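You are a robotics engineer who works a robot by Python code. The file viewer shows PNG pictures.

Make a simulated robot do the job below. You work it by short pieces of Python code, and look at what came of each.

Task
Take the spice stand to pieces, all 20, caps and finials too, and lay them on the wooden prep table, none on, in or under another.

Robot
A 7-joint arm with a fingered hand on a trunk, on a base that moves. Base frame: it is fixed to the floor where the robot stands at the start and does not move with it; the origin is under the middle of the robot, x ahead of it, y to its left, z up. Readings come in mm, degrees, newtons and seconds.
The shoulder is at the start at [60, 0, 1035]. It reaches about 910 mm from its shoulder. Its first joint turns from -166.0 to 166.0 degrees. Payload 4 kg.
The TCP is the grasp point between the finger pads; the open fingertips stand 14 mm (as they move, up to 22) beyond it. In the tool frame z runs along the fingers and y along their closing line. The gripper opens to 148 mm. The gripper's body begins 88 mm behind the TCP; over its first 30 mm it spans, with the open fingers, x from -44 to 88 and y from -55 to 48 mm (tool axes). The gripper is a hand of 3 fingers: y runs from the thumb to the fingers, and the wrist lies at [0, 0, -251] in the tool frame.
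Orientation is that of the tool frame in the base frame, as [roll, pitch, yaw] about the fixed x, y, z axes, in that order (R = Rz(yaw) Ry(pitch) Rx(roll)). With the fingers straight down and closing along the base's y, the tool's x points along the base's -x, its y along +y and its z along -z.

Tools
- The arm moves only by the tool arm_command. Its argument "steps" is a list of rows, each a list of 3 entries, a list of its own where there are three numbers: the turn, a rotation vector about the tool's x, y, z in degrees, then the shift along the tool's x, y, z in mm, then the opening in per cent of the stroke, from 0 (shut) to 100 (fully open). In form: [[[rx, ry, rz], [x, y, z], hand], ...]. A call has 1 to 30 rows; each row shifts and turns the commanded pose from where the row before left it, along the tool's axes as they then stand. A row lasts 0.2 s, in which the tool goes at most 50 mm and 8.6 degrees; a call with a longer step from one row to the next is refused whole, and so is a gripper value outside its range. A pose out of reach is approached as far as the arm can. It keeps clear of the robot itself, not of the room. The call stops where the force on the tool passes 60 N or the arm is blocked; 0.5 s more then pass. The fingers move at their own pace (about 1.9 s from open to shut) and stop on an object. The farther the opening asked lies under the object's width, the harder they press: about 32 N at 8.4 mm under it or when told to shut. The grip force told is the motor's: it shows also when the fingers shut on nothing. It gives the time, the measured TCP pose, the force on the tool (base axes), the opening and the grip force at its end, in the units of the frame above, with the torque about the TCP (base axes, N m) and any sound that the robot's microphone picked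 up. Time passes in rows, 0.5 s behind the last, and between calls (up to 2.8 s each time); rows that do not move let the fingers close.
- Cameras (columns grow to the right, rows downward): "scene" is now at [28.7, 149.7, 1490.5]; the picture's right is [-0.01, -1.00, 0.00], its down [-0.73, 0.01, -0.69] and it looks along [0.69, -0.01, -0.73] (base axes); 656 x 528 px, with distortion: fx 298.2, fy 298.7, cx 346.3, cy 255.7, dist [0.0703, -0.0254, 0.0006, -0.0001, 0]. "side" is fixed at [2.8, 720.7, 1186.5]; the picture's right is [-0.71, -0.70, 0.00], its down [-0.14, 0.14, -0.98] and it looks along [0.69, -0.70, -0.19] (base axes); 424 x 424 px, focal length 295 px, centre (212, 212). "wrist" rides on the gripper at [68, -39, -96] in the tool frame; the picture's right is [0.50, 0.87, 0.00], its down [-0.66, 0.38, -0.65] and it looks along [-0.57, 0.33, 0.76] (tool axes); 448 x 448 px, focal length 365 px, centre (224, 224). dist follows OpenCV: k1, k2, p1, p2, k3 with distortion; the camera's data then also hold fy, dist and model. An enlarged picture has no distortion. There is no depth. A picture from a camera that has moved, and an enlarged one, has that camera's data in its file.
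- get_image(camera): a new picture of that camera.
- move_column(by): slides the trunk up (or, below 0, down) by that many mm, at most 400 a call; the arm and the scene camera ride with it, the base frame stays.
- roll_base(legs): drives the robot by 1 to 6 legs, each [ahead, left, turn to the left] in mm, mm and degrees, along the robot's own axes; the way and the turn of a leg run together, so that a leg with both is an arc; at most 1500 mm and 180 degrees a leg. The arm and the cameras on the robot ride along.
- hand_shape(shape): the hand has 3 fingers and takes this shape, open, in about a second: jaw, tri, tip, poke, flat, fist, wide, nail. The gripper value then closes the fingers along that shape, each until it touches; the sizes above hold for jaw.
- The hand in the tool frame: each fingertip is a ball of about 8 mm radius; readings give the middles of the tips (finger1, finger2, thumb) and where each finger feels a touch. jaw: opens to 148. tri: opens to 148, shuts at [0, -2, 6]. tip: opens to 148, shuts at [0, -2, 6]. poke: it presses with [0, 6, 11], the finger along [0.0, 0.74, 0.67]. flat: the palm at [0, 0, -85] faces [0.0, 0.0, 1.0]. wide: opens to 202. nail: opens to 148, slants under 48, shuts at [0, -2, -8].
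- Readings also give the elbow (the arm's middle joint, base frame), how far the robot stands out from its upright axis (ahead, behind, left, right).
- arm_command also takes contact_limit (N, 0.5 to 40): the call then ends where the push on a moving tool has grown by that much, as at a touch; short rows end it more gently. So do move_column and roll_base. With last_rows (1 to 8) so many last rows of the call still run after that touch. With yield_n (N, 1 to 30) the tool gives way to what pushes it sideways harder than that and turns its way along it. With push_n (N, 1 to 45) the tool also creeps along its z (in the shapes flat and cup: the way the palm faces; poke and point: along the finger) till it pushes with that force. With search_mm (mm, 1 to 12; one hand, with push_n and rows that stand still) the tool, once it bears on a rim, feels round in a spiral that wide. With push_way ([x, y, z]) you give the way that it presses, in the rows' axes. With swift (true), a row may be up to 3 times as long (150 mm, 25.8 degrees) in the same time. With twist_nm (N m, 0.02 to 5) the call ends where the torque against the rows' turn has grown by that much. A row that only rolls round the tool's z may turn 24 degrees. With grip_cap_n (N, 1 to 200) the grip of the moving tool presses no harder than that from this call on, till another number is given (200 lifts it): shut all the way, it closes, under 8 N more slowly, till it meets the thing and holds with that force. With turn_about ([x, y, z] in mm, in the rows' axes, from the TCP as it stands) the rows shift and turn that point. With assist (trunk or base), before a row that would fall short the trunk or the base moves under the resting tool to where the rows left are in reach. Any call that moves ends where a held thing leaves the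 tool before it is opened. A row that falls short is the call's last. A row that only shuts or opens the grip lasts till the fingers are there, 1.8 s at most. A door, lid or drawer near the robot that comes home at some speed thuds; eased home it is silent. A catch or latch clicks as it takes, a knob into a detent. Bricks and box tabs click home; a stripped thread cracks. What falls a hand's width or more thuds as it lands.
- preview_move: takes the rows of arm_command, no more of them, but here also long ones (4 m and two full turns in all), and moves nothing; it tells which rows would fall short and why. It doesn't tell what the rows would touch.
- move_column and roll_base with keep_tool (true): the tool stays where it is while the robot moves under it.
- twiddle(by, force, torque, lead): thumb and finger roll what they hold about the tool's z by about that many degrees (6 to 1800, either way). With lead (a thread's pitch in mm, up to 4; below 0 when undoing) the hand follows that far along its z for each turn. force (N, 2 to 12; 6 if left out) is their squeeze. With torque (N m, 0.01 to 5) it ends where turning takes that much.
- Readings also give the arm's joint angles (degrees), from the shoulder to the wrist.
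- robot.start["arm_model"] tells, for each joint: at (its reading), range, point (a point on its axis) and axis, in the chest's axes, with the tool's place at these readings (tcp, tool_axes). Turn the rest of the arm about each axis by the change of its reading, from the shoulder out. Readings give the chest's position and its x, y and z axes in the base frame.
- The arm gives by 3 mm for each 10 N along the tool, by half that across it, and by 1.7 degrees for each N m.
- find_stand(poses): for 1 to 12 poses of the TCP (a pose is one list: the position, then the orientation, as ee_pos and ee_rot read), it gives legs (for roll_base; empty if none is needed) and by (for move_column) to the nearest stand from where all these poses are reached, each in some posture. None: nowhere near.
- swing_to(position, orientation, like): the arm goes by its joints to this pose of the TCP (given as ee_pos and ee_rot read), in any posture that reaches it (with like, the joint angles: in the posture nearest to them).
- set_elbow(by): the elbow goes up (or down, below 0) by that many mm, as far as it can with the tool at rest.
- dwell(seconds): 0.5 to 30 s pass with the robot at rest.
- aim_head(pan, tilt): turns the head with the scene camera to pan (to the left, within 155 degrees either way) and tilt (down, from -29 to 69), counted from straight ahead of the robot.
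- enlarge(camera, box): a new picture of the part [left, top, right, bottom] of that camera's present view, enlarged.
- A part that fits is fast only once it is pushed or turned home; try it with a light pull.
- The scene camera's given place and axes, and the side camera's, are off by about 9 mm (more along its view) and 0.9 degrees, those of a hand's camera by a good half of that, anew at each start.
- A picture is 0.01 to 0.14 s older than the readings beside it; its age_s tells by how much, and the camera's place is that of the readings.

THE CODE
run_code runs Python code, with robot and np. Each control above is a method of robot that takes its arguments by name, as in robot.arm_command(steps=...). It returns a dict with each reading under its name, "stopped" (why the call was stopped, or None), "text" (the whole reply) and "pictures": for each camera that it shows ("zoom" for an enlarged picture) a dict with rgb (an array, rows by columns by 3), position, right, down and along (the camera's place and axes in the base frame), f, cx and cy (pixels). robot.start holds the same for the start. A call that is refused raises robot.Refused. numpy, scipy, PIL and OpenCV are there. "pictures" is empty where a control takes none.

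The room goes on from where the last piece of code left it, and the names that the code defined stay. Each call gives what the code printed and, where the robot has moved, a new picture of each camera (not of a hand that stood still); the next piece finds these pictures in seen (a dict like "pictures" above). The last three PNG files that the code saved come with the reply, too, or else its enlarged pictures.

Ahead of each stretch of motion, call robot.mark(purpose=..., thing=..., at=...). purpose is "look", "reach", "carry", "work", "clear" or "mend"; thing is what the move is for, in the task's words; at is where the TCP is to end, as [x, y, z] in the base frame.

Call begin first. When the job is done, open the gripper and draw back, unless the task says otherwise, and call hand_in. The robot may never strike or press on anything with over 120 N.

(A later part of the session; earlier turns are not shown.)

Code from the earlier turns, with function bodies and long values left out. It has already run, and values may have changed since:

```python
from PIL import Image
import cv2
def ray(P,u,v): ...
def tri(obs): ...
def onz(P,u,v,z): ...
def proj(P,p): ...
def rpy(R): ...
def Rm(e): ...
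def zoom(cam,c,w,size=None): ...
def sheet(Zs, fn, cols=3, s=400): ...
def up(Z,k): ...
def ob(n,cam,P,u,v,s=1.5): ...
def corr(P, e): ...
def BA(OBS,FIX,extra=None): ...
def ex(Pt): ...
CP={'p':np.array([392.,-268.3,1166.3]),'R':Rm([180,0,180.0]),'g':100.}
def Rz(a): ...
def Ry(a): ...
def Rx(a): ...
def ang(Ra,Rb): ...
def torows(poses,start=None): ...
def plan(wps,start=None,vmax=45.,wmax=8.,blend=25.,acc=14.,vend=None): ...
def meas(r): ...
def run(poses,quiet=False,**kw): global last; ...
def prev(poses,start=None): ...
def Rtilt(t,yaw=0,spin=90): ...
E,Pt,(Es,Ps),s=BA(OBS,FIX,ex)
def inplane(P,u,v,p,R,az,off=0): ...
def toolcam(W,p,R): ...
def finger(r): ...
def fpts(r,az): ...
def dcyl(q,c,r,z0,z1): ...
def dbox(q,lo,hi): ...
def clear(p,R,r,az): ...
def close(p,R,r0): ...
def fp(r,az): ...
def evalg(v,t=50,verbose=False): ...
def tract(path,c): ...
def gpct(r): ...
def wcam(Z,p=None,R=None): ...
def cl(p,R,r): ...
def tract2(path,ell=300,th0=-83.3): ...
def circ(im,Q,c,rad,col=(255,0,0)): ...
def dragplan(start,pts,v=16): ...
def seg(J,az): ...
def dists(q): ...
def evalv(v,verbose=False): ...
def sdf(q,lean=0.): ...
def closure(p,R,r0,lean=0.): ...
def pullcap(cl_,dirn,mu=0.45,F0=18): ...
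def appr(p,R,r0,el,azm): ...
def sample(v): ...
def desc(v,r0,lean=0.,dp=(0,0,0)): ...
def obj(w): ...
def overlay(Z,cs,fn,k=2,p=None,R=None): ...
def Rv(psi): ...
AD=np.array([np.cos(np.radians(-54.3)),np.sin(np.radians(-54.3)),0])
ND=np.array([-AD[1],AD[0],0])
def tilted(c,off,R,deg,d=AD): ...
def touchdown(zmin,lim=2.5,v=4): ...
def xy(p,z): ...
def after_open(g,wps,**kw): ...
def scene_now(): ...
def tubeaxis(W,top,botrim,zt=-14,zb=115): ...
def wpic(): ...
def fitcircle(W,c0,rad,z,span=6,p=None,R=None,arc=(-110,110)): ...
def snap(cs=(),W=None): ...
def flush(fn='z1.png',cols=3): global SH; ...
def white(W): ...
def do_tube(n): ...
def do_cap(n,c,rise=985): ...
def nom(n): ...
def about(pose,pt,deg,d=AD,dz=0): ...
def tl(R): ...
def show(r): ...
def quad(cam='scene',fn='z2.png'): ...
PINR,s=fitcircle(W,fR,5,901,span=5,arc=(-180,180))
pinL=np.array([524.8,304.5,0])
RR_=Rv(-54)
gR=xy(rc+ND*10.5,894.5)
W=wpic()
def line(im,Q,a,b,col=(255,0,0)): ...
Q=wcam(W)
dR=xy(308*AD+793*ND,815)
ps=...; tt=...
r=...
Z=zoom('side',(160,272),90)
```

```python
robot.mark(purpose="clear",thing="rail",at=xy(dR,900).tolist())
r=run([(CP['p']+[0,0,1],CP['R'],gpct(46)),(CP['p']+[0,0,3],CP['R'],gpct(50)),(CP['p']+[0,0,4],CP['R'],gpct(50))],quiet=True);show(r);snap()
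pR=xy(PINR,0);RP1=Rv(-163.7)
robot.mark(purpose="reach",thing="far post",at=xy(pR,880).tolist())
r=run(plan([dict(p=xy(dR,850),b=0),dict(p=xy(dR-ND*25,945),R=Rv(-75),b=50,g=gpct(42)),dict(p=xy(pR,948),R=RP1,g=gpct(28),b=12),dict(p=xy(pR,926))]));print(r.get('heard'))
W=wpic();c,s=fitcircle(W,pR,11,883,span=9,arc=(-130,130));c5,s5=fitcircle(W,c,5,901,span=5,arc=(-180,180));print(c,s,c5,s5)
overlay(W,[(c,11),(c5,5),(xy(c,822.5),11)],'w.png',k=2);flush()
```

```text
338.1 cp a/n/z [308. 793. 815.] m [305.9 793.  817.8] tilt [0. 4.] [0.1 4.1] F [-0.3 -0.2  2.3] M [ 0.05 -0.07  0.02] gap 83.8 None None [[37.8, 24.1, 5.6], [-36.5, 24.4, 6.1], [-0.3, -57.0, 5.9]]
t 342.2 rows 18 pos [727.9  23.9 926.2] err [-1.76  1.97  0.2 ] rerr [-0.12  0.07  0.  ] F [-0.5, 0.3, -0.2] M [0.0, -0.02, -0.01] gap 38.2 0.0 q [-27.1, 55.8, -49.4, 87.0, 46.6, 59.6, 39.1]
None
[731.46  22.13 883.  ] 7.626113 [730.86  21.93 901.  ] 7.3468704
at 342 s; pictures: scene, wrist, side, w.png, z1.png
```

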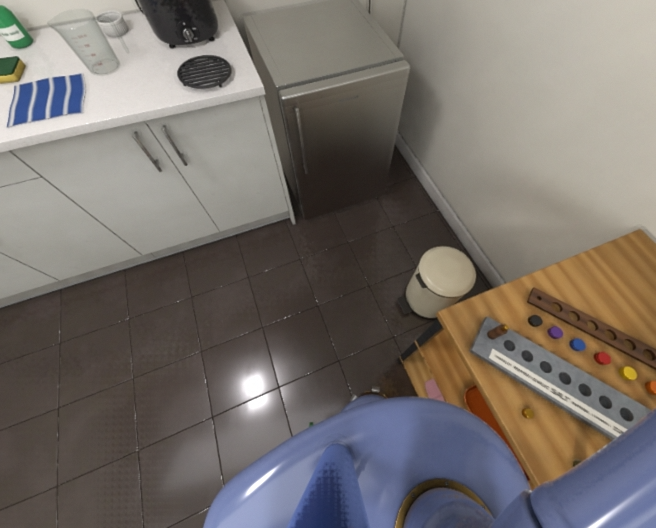

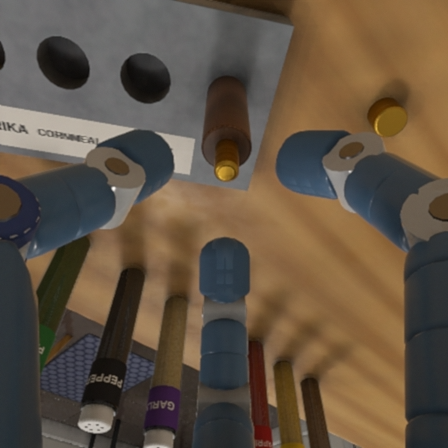

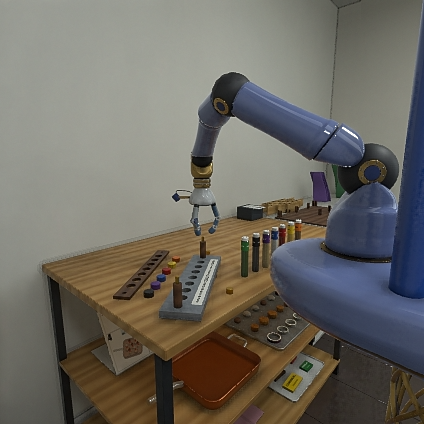

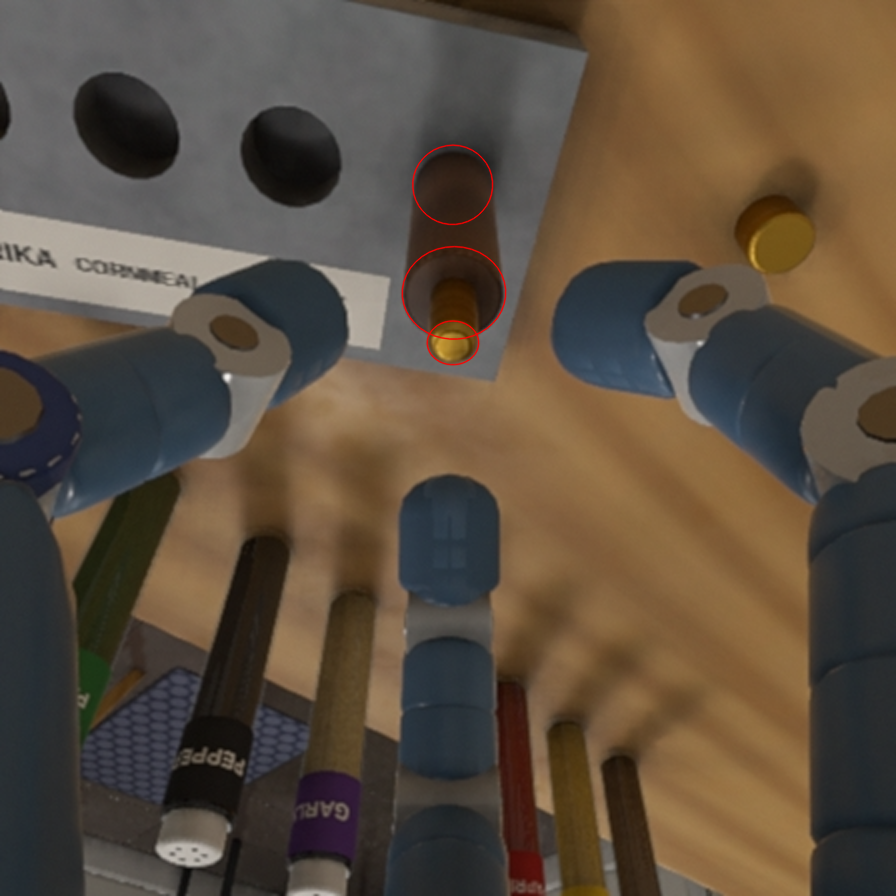

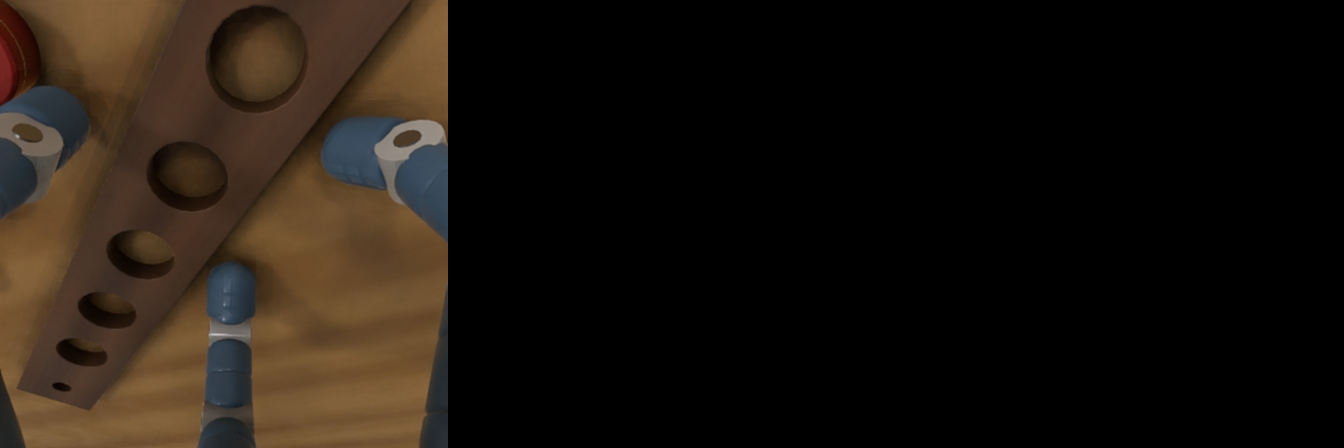

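```python
pR=xy(c,0)+np.array([-0.4,-0.3,0]);gp=xy(pR,879)
r=run(plan([dict(p=xy(pR,910),b=5,v=16),dict(p=gp,v=16)],acc=9),quiet=True)
r=run([(CP['p'],RP1,0)]*2,grip_cap_n=20,quiet=True);show(r);print(r.get('touch'),r['gripper_force']);snap()
robot.mark(purpose="work",thing="far post (pull it out of the base)",at=xy(pR,905).tolist())
r=run(plan([dict(p=xy(pR,905),v=7)],acc=5),contact_limit=12,quiet=True);show(r);snap();flush()
Z=zoom('side',(203,243),50);Image.fromarray(cv2.resize(Z['rgb'],None,fx=2,fy=2,interpolation=cv2.INTER_CUBIC)).save('z2.png');ZS=Z
```

```text
345.2 cp a/n/z [408.9 606.4 879. ] m [408.6 607.  878.4] tilt [-0.  0.] [-0.1  0.1] F [-0.7  0.1 -0.3] M [-0.02 -0.02 -0.01] gap 16.5 None None [[12.8, 7.6, 5.7], [-15.5, 10.1, 6.4], [0.6, -14.3, 6.0]]
[[9.3, 4.8, 5.5], [-10.7, 5.7, 5.9], [0.0, -10.2, 6.2]] 13.7
346.7 cp a/n/z [408.9 606.4 905. ] m [406.3 605.9 907.8] tilt [-0.  0.] [-0.1  0.1] F [ 0.   0.2 -0.6] M [ 0.    0.02 -0.02] gap 16.4 None None [[12.8, 7.6, 5.7], [-15.5, 10.1, 6.4], [0.6, -14.3, 6.0]]
at 347 s; pictures: scene, wrist, side, z1.png, z2.png
```

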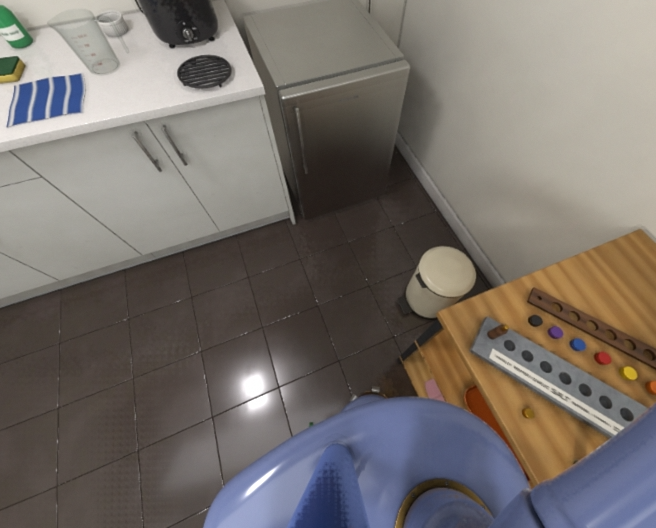

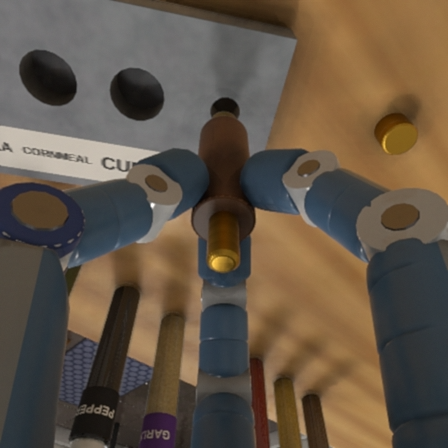

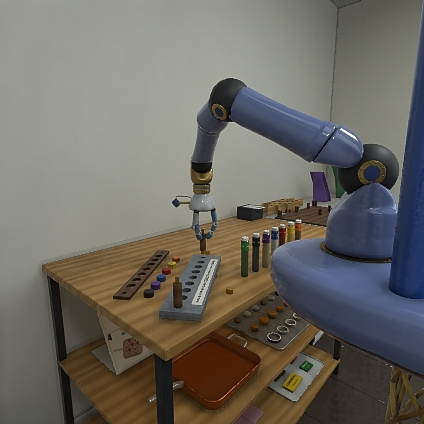

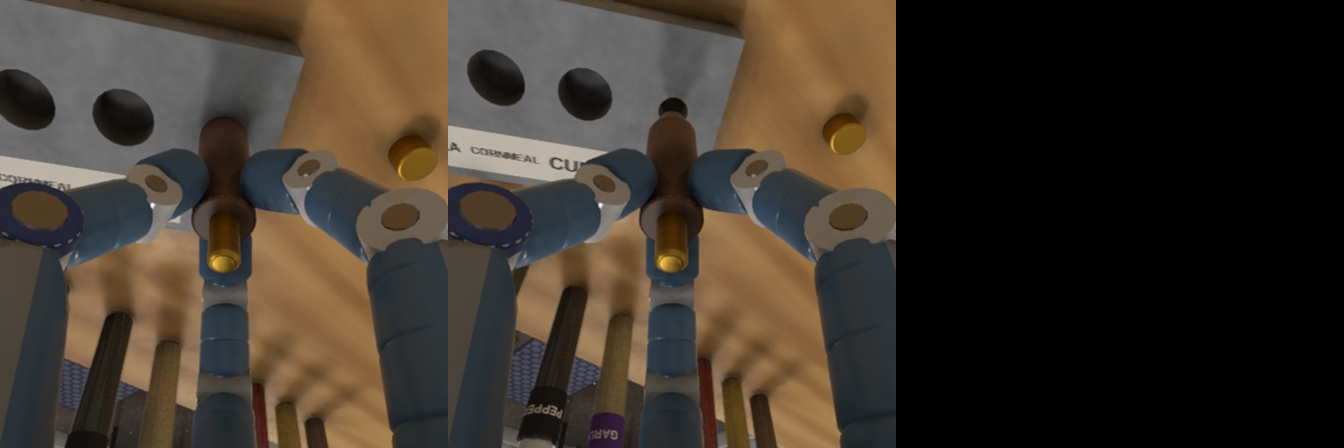

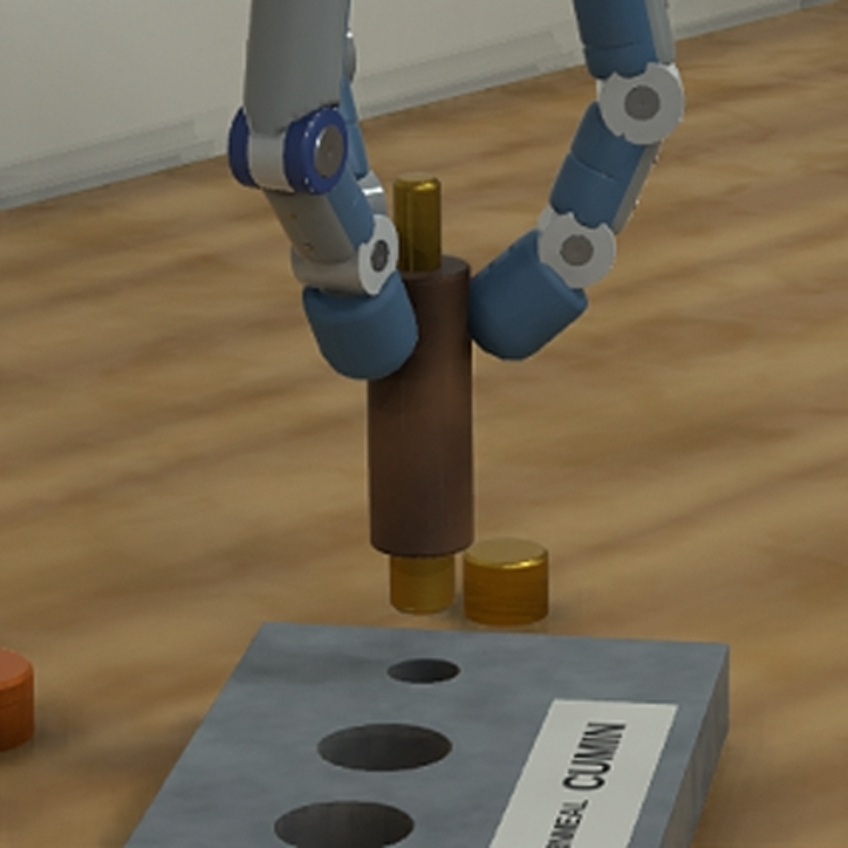

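```python
def layR(R,yaw,t=72):
    d=np.array([np.cos(np.radians(yaw)),np.sin(np.radians(yaw)),0]);return tilted(np.zeros(3),np.zeros(3),R,t,d=-d)[1],d
RL1,d1=layR(RP1,-14);dP1=np.array([930,-120,829.])
ps=plan([dict(p=[775,-8,930],R=layR(RP1,-14,14)[0],b=30),dict(p=xy(dP1,885),R=RL1,b=35),dict(p=xy(dP1,846),v=20)],acc=10)
r=prev(ps+[(xy(dP1,822),RL1,0)])
if 'every row is in reach' in r['text']:
    robot.mark(purpose="carry",thing="far post",at=dP1.tolist())
    r=run(ps);print(r['elbow'],r['chest position'],r.get('heard'),r['fingertips'])
    Z=zoom('side',(200,235),110);Image.fromarray(cv2.resize(Z['rgb'],None,fx=2,fy=2,interpolation=cv2.INTER_CUBIC)).save('z2.png')
```

```text
16 every row is in reach
fingertips at the last pose, as now bent (base frame): [[940.0, -122.0, 836.0], [929.0, -135.0, 813.0], [937.0, -107.0, 814.0]]
t 350.6 rows 15 pos [ 929.7 -119.6  847.4] err [-0.3  0.4  1.4] rerr [ 0.23 -0.19  0.29] F [-0.9, 0.1, -1.1] M [0.01, 0.03, 0.02] gap 15.9 14.5 q [34.9, 81.5, 32.2, 78.5, -5.1, -45.0, 28.5]
[490.6, -118.1, 1167.9] [141.8, 57.6, 1149.0] None [[12.3, 7.5, 4.0], [-15.5, 10.1, 6.4], [0.6, -14.3, 6.0]]
at 351 s; pictures: scene, wrist, side, z2.png
```

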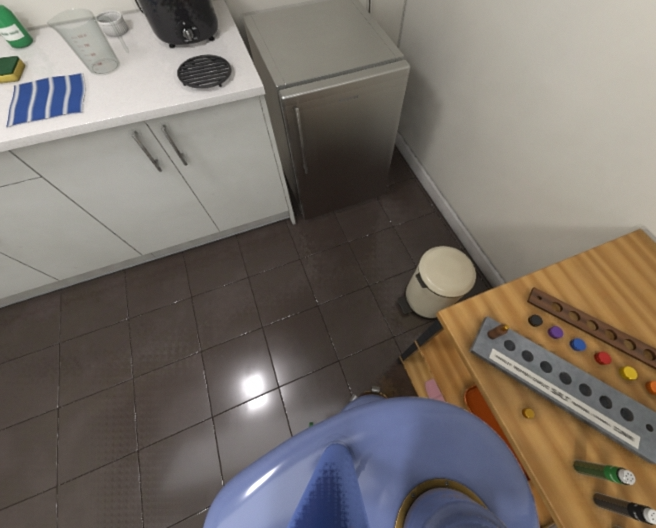

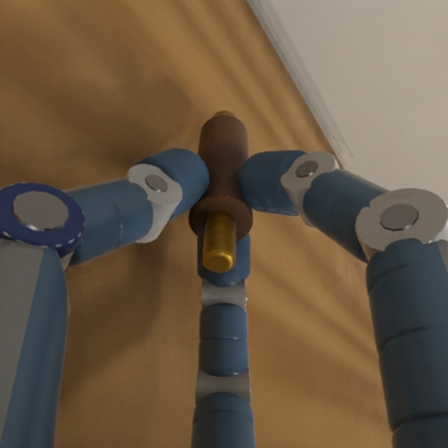

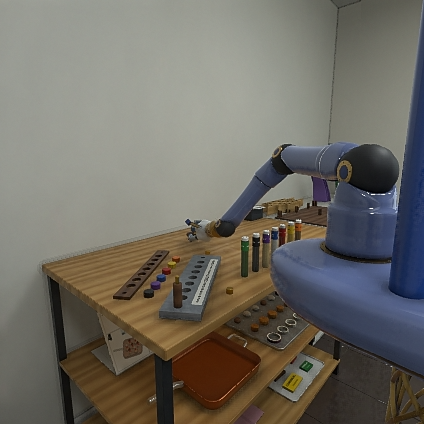

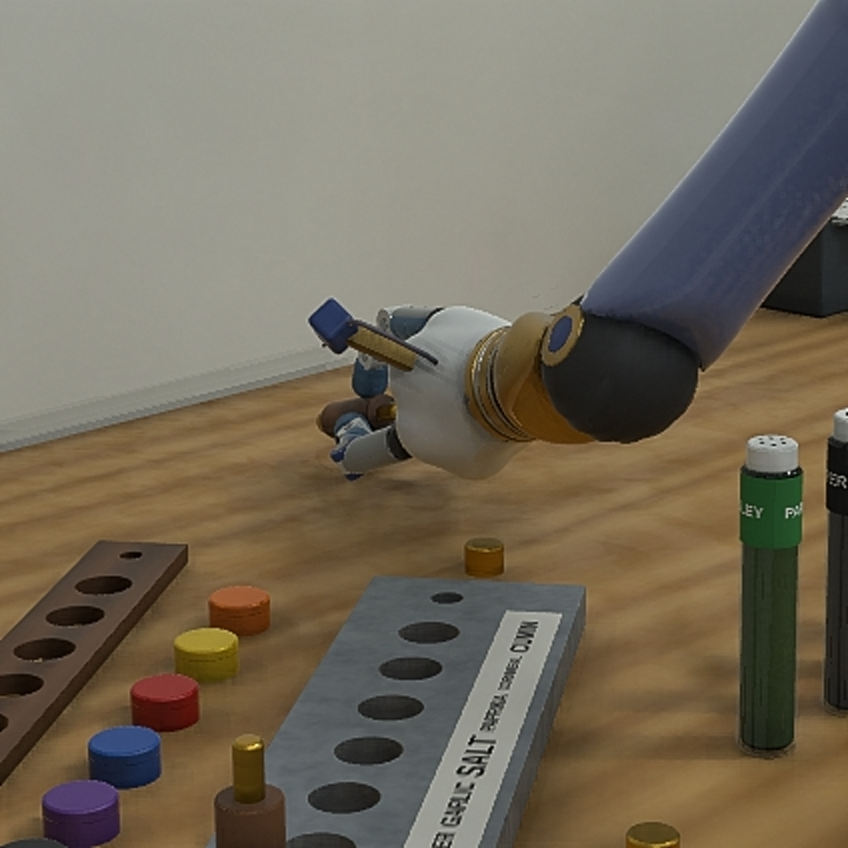

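```python
r=touchdown(824,lim=2.5,v=5);show(r);print(r.get('touch'))
Z=zoom('side',(195,233),40);Image.fromarray(cv2.resize(Z['rgb'],None,fx=2,fy=2,interpolation=cv2.INTER_CUBIC)).save('z2.png')
```

```text
touch z [929.7, -118.1, 824.8] [-0.3, -0.6, 1.6] False None
352.1 cp a/n/z [640.1 685.2 824. ] m [638.4 686.1 824.8] tilt [-66.9 -63.3] [-67.1 -63.8] F [ 0.3 -0.6  1.6] M [ 0.05 -0.06 -0.01] gap 15.0 None None [[12.3, 7.5, 4.0], [-15.5, 10.1, 6.4], [0.6, -14.3, 6.0]]
[[7.8, 4.8, 6.0], [-11.5, 6.0, 5.9], [0.8, -10.4, 5.7]]
at 352 s; pictures: scene, wrist, side, z2.png
```

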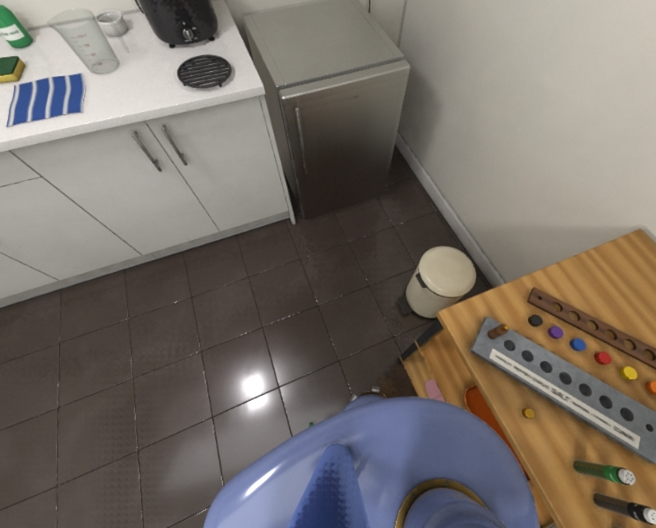

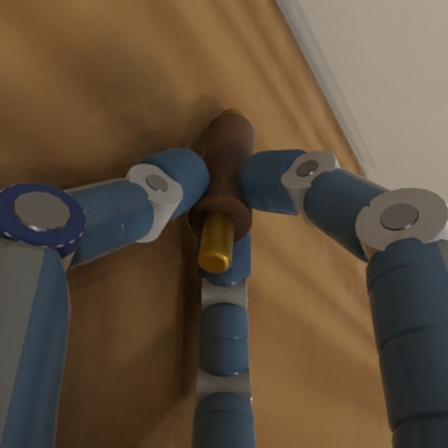

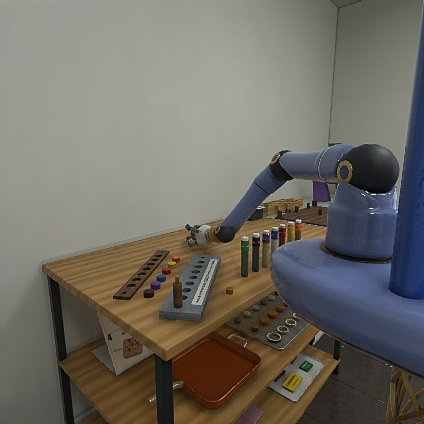

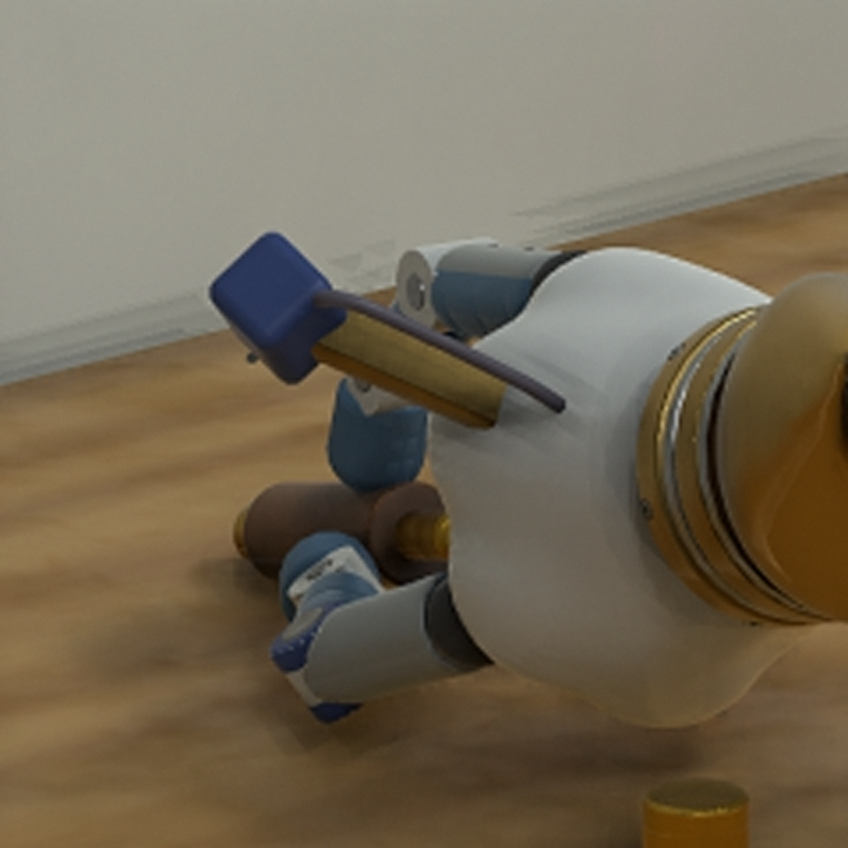

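```python
robot.mark(purpose="clear",thing="far post",at=xy(dP1,900).tolist())
p0_=CP['p'].copy()
r=run([(p0_+[0,0,dz],RL1,gpct(rr)) for dz,rr in ((0.3,18.5),(0.8,20.5),(1.3,22.5),(1.8,24.5),(2,24.5),(2,24.5))],quiet=True);show(r);print(r.get('touch'));snap()
Z=zoom('side',(195,233),40);Image.fromarray(cv2.resize(Z['rgb'],None,fx=2,fy=2,interpolation=cv2.INTER_CUBIC)).save('z2.png');flush()
```

```text
354.2 cp a/n/z [640.1 685.2 826. ] m [640.8 684.6 826.3] tilt [-66.9 -63.3] [-66.9 -63.7] F [-0.5 -0.1 -0.9] M [-0.01  0.03 -0.03] gap 32.7 None None [[21.6, 11.7, 6.0], [-21.2, 12.9, 6.4], [-0.3, -25.4, 5.3]]
None
at 354 s; pictures: scene, wrist, side, z2.png, z1.png
```

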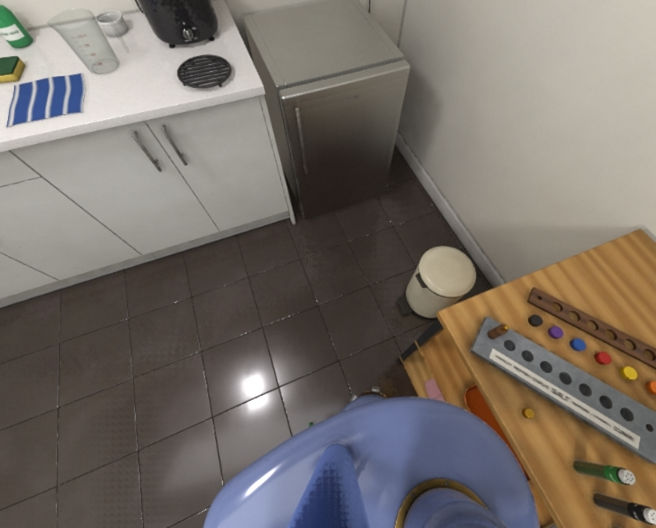

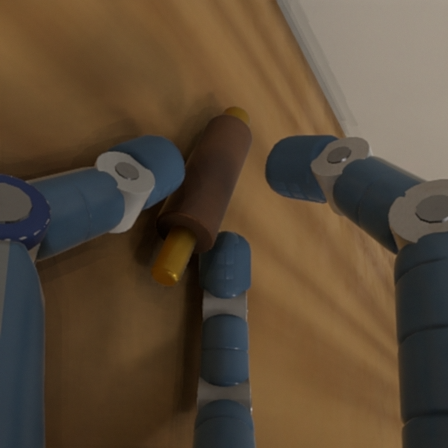

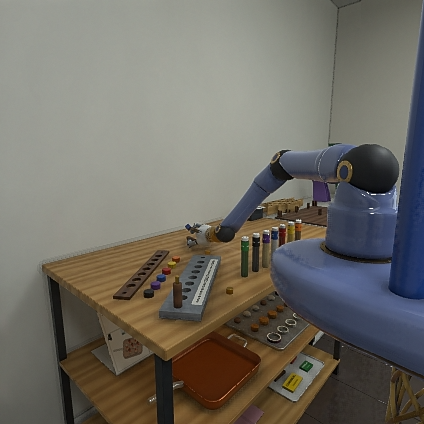

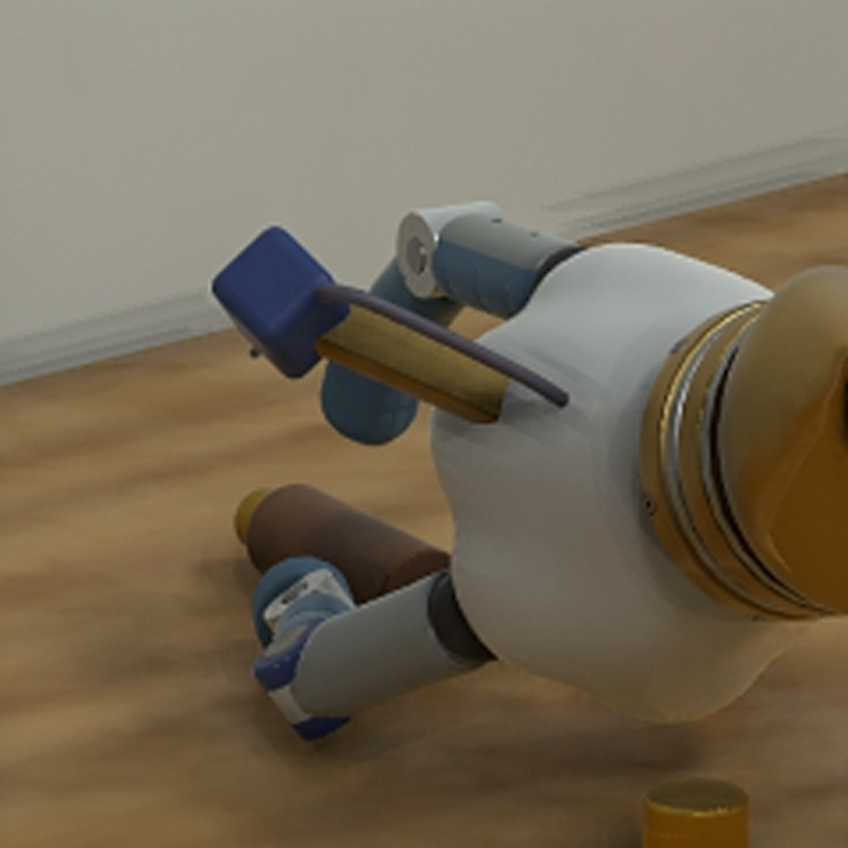

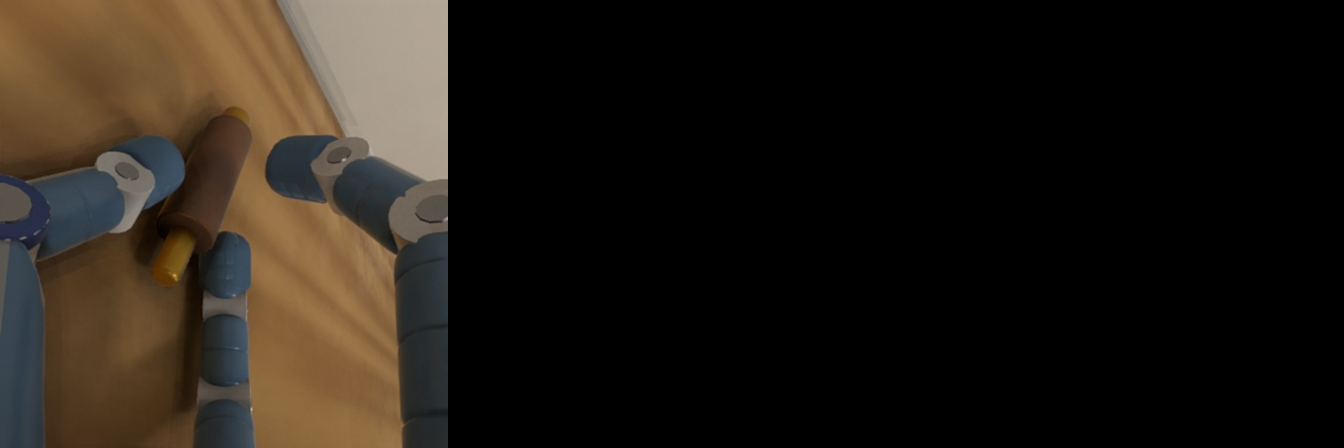

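```python
RP2=Rv(-171.7);pL=pinL.copy()
ps=plan([dict(p=xy(dP1,850),g=gpct(29),v=10,b=0),dict(p=xy(dP1-d1*15,925),R=layR(RP1,-14,62)[0],b=45),dict(p=xy(pL,965),R=RP2,b=25),dict(p=xy(pL,926))],acc=10)
r=prev(ps)
if 'every row is in reach' in r['text']:
    robot.mark(purpose="reach",thing="near post",at=xy(pL,879).tolist())
    r=run(ps);print(r['elbow'],r.get('heard'))
    W=wpic();c,s=fitcircle(W,pL,11,883,span=9,arc=(-130,130));c5,s5=fitcircle(W,c,5,901,span=5,arc=(-180,180));print(c,s,c5,s5)
    overlay(W,[(c,11),(c5,5),(xy(c,822.5),11)],'w.png',k=2)
    Z=zoom('side',(195,245),90);Image.fromarray(cv2.resize(Z['rgb'],None,fx=2,fy=2,interpolation=cv2.INTER_CUBIC)).save('z2.png')
```

```text
22 every row is in reach
fingertips at the last pose, as now bent (base frame): [[546.0, 296.0, 922.0], [505.0, 288.0, 922.0], [520.0, 329.0, 922.0]]
t 359.1 rows 22 pos [522.4 304.  928.7] err [-2.4 -0.5  2.7] rerr [ 0.03 -0.2   0.1 ] F [-0.1, -0.3, -0.2] M [0.01, 0.01, -0.03] gap 41.2 0.0 q [-1.5, 36.8, 44.4, 117.8, 140.3, -41.2, -26.9]
[424.2, 89.2, 1404.0] None
[531.  305.5 883. ] 7.734422 [531.2 304.5 901. ] 7.3864164
at 359 s; pictures: scene, wrist, side, w.png, z2.png
```

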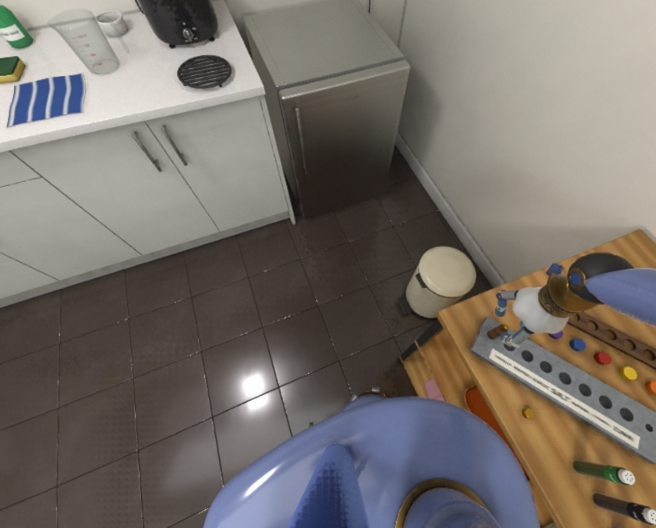

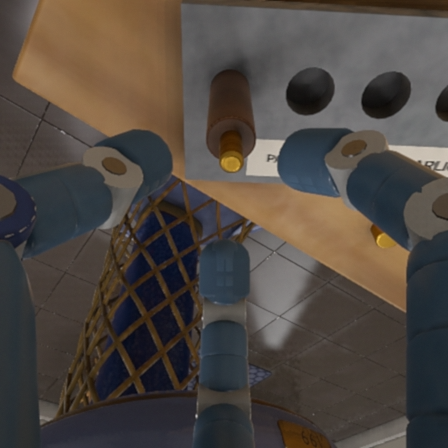

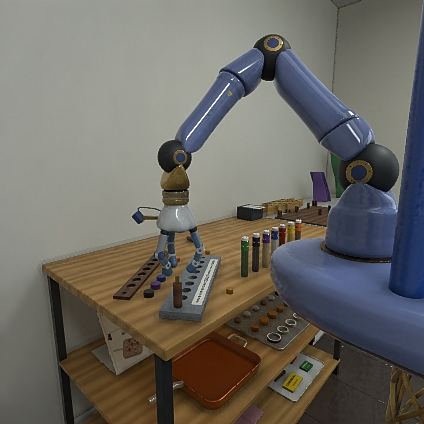

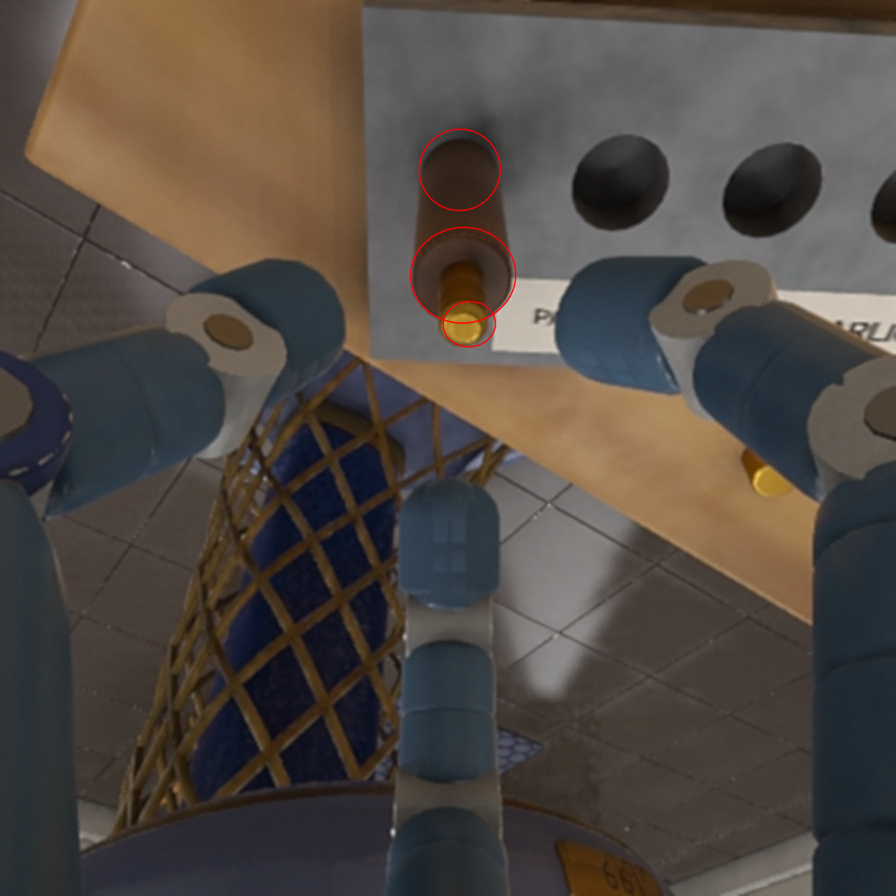

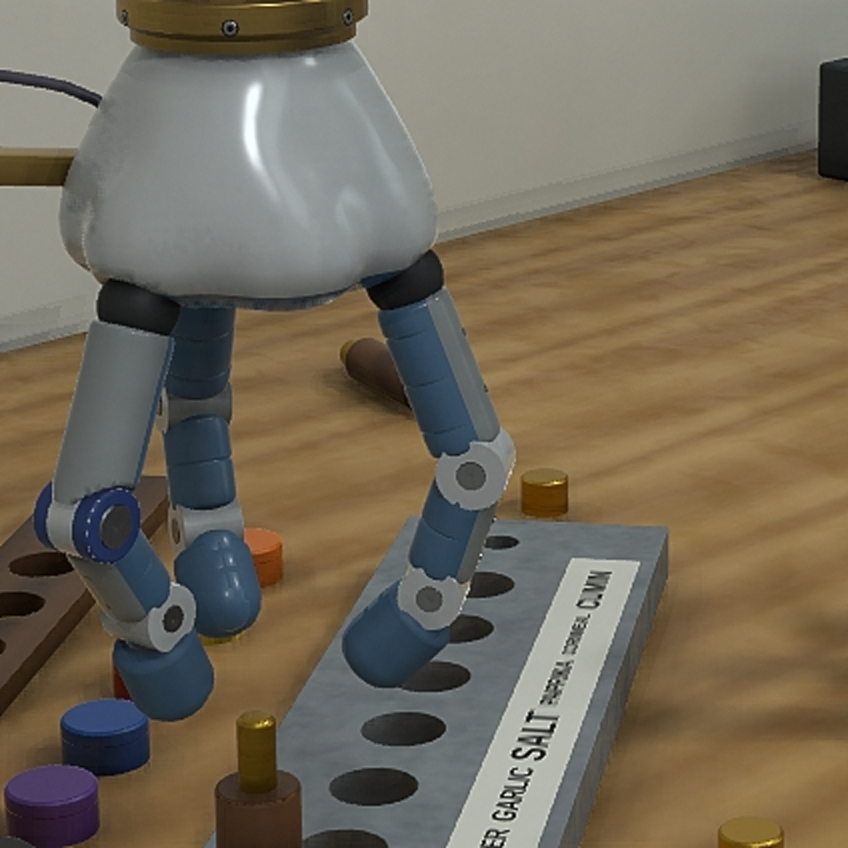

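```python
c,s=fitcircle(W,c,10.7,880.3,span=5,arc=(-180,180));print(c,s)
pL=xy(c,0);gp=xy(pL,877)
r=run(plan([dict(p=xy(pL,910),b=5,v=16),dict(p=gp,v=16)],acc=9),quiet=True);snap()
r=run([(CP['p'],RP2,0)]*2,grip_cap_n=20,quiet=True);show(r);print(r.get('touch'),r['gripper_force']);snap()
robot.mark(purpose="work",thing="near post (pull it out of the base)",at=xy(pL,903).tolist())
r=run(plan([dict(p=xy(pL,903),v=7)],acc=5),contact_limit=12,quiet=True);show(r);snap();flush()
Z=zoom('side',(190,265),110);Image.fromarray(cv2.resize(Z['rgb'],None,fx=2,fy=2,interpolation=cv2.INTER_CUBIC)).save('z2.png')
```

```text
[529.6 304.5 880.3] 6.3483496
362.3 cp a/n/z [ 61.8 607.8 877. ] m [ 60.8 607.7 877.6] tilt [-0.  0.] [-0.1 -0.2] F [ 0.3 -0.4  0. ] M [ 0.01 -0.03  0.  ] gap 18.3 None None [[13.1, 6.8, 5.7], [-15.3, 8.1, 5.1], [-0.6, -16.3, 5.2]]
[[7.6, 4.7, 4.7], [-10.1, 5.8, 5.3], [-0.3, -12.0, 4.7]] 20.0
363.8 cp a/n/z [ 61.8 607.8 903. ] m [ 60.1 606.6 903.8] tilt [-0.  0.] [-0.1 -0.2] F [-0.9  0.5 -0.2] M [-0.03 -0.02 -0.04] gap 18.4 None None [[13.1, 6.8, 5.7], [-15.3, 8.1, 5.1], [-0.6, -16.3, 5.2]]
at 364 s; pictures: scene, wrist, side, z1.png, z2.png
```

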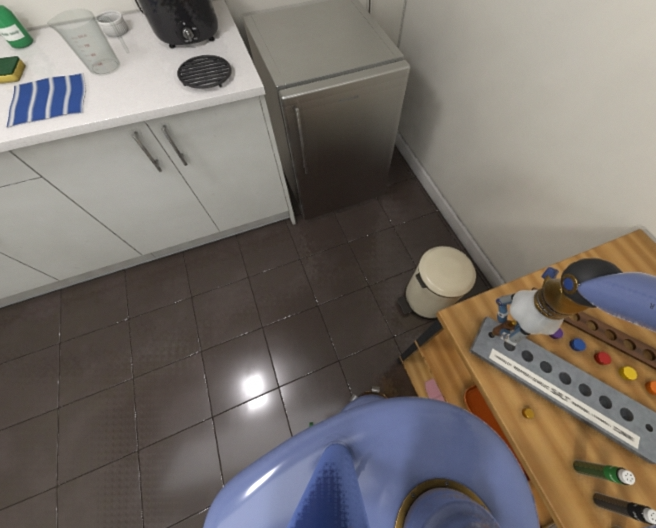

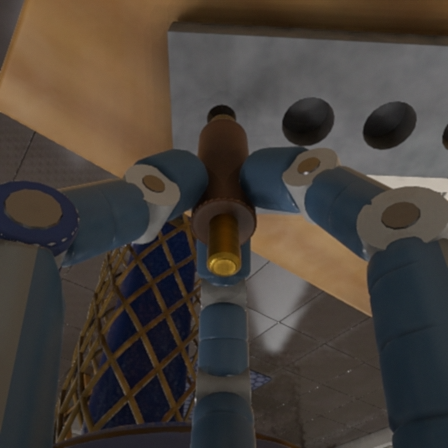

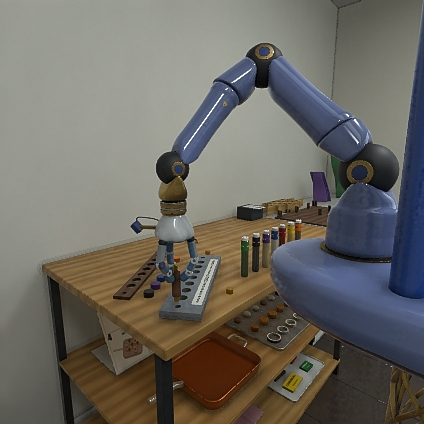

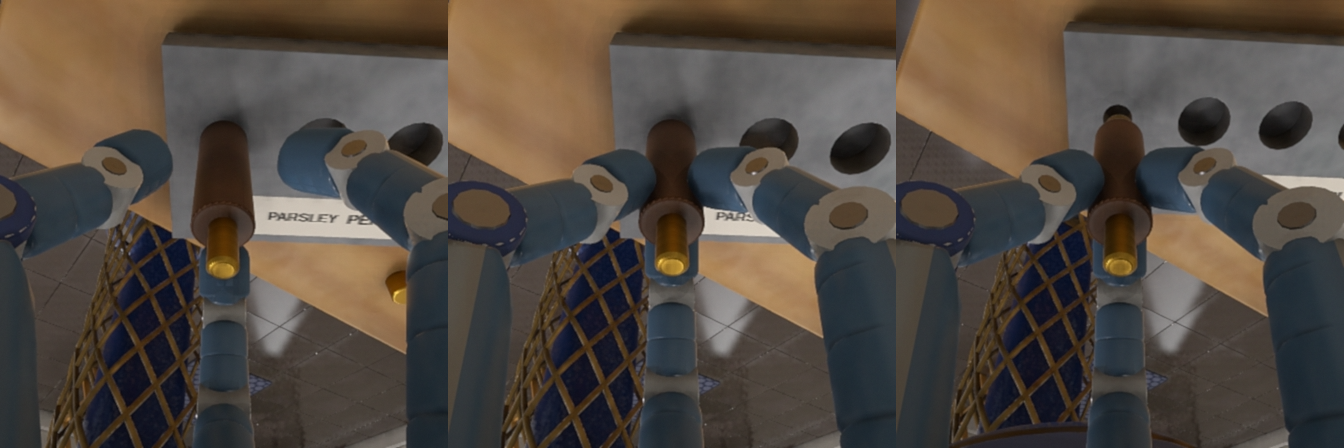

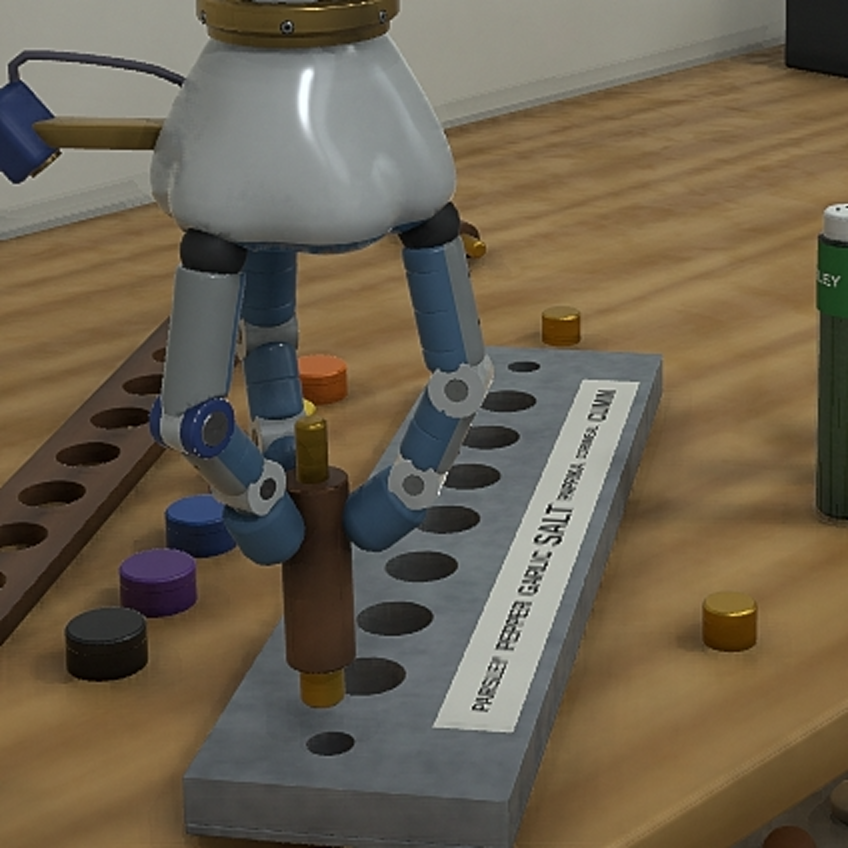

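```python
print('post1 pin end',onz(corr(Z,E['side']),480/2,246/2,812))
RL2,d2=layR(RP2,-22);dP2=np.array([912,-232,825.])
ps=plan([dict(p=xy(pL+AD*35,945),R=layR(RP2,-22,4)[0],b=35),dict(p=xy(dP2,925),R=RL2,b=60),dict(p=xy(dP2,842),v=26)],acc=10)
r=prev(ps+[(xy(dP2,822),RL2,0)])
if 'every row is in reach' in r['text']:
    robot.mark(purpose="carry",thing="near post",at=dP2.tolist())
    r=run(ps);print(r['elbow'],r['chest position'],r.get('heard'),r['fingertips']);snap()
    if not r['stopped'] and r['elbow'][2]>1100:
        r=touchdown(824,lim=2.5,v=5);show(r);print(r.get('touch'));snap()
    flush()
    Z=zoom('side',(225,235),110);Image.fromarray(cv2.resize(Z['rgb'],None,fx=2,fy=2,interpolation=cv2.INTER_CUBIC)).save('z2.png')
```

```text
post1 pin end [ 904.25 -116.83  812.  ]
23 every row is in reach
fingertips at the last pose, as now bent (base frame): [[921.0, -234.0, 835.0], [909.0, -245.0, 813.0], [920.0, -219.0, 814.0]]
t 368.7 rows 22 pos [ 913.4 -228.6  842.9] err [1.4 3.4 0.9] rerr [ 0.07 -0.07  0.09] F [0.6, -0.3, -0.1] M [0.02, 0.02, 0.01] gap 18.0 13.7 q [34.5, 80.2, 19.8, 72.3, -3.6, -41.8, 40.9]
[486.9, -122.5, 1172.2] [141.9, 57.6, 1149.9] None [[13.2, 7.5, 7.1], [-15.0, 9.2, 5.3], [-0.5, -15.4, 5.0]]
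STOPPED stopped in row 5: the force on the tool changed by as much as was asked; the commanded pose now lies on the row's line, as far along as the tool got
touch z [912.4, -229.6, 826.0] [-0.7, -0.2, 1.4] True None
370.4 cp a/n/z [720.6 605.2 826. ] m [718.9 607.  826. ] tilt [-69.  -58.7] [-69.  -58.8] F [-0.2 -0.7  1.4] M [ 0.02 -0.05  0.05] gap 18.1 None stopped in row 5: the force on the tool changed by as much as was asked; the commanded pose now lies on the row's line, as far along as the tool got [[12.5, 6.7, 4.9], [-13.2, 9.1, 5.6], [-0.5, -15.4, 5.0]]
[[8.6, 6.8, 5.3], [-10.0, 7.4, 5.4], [-0.7, -9.6, 5.4]]
at 370 s; pictures: scene, wrist, side, z1.png, z2.png
```

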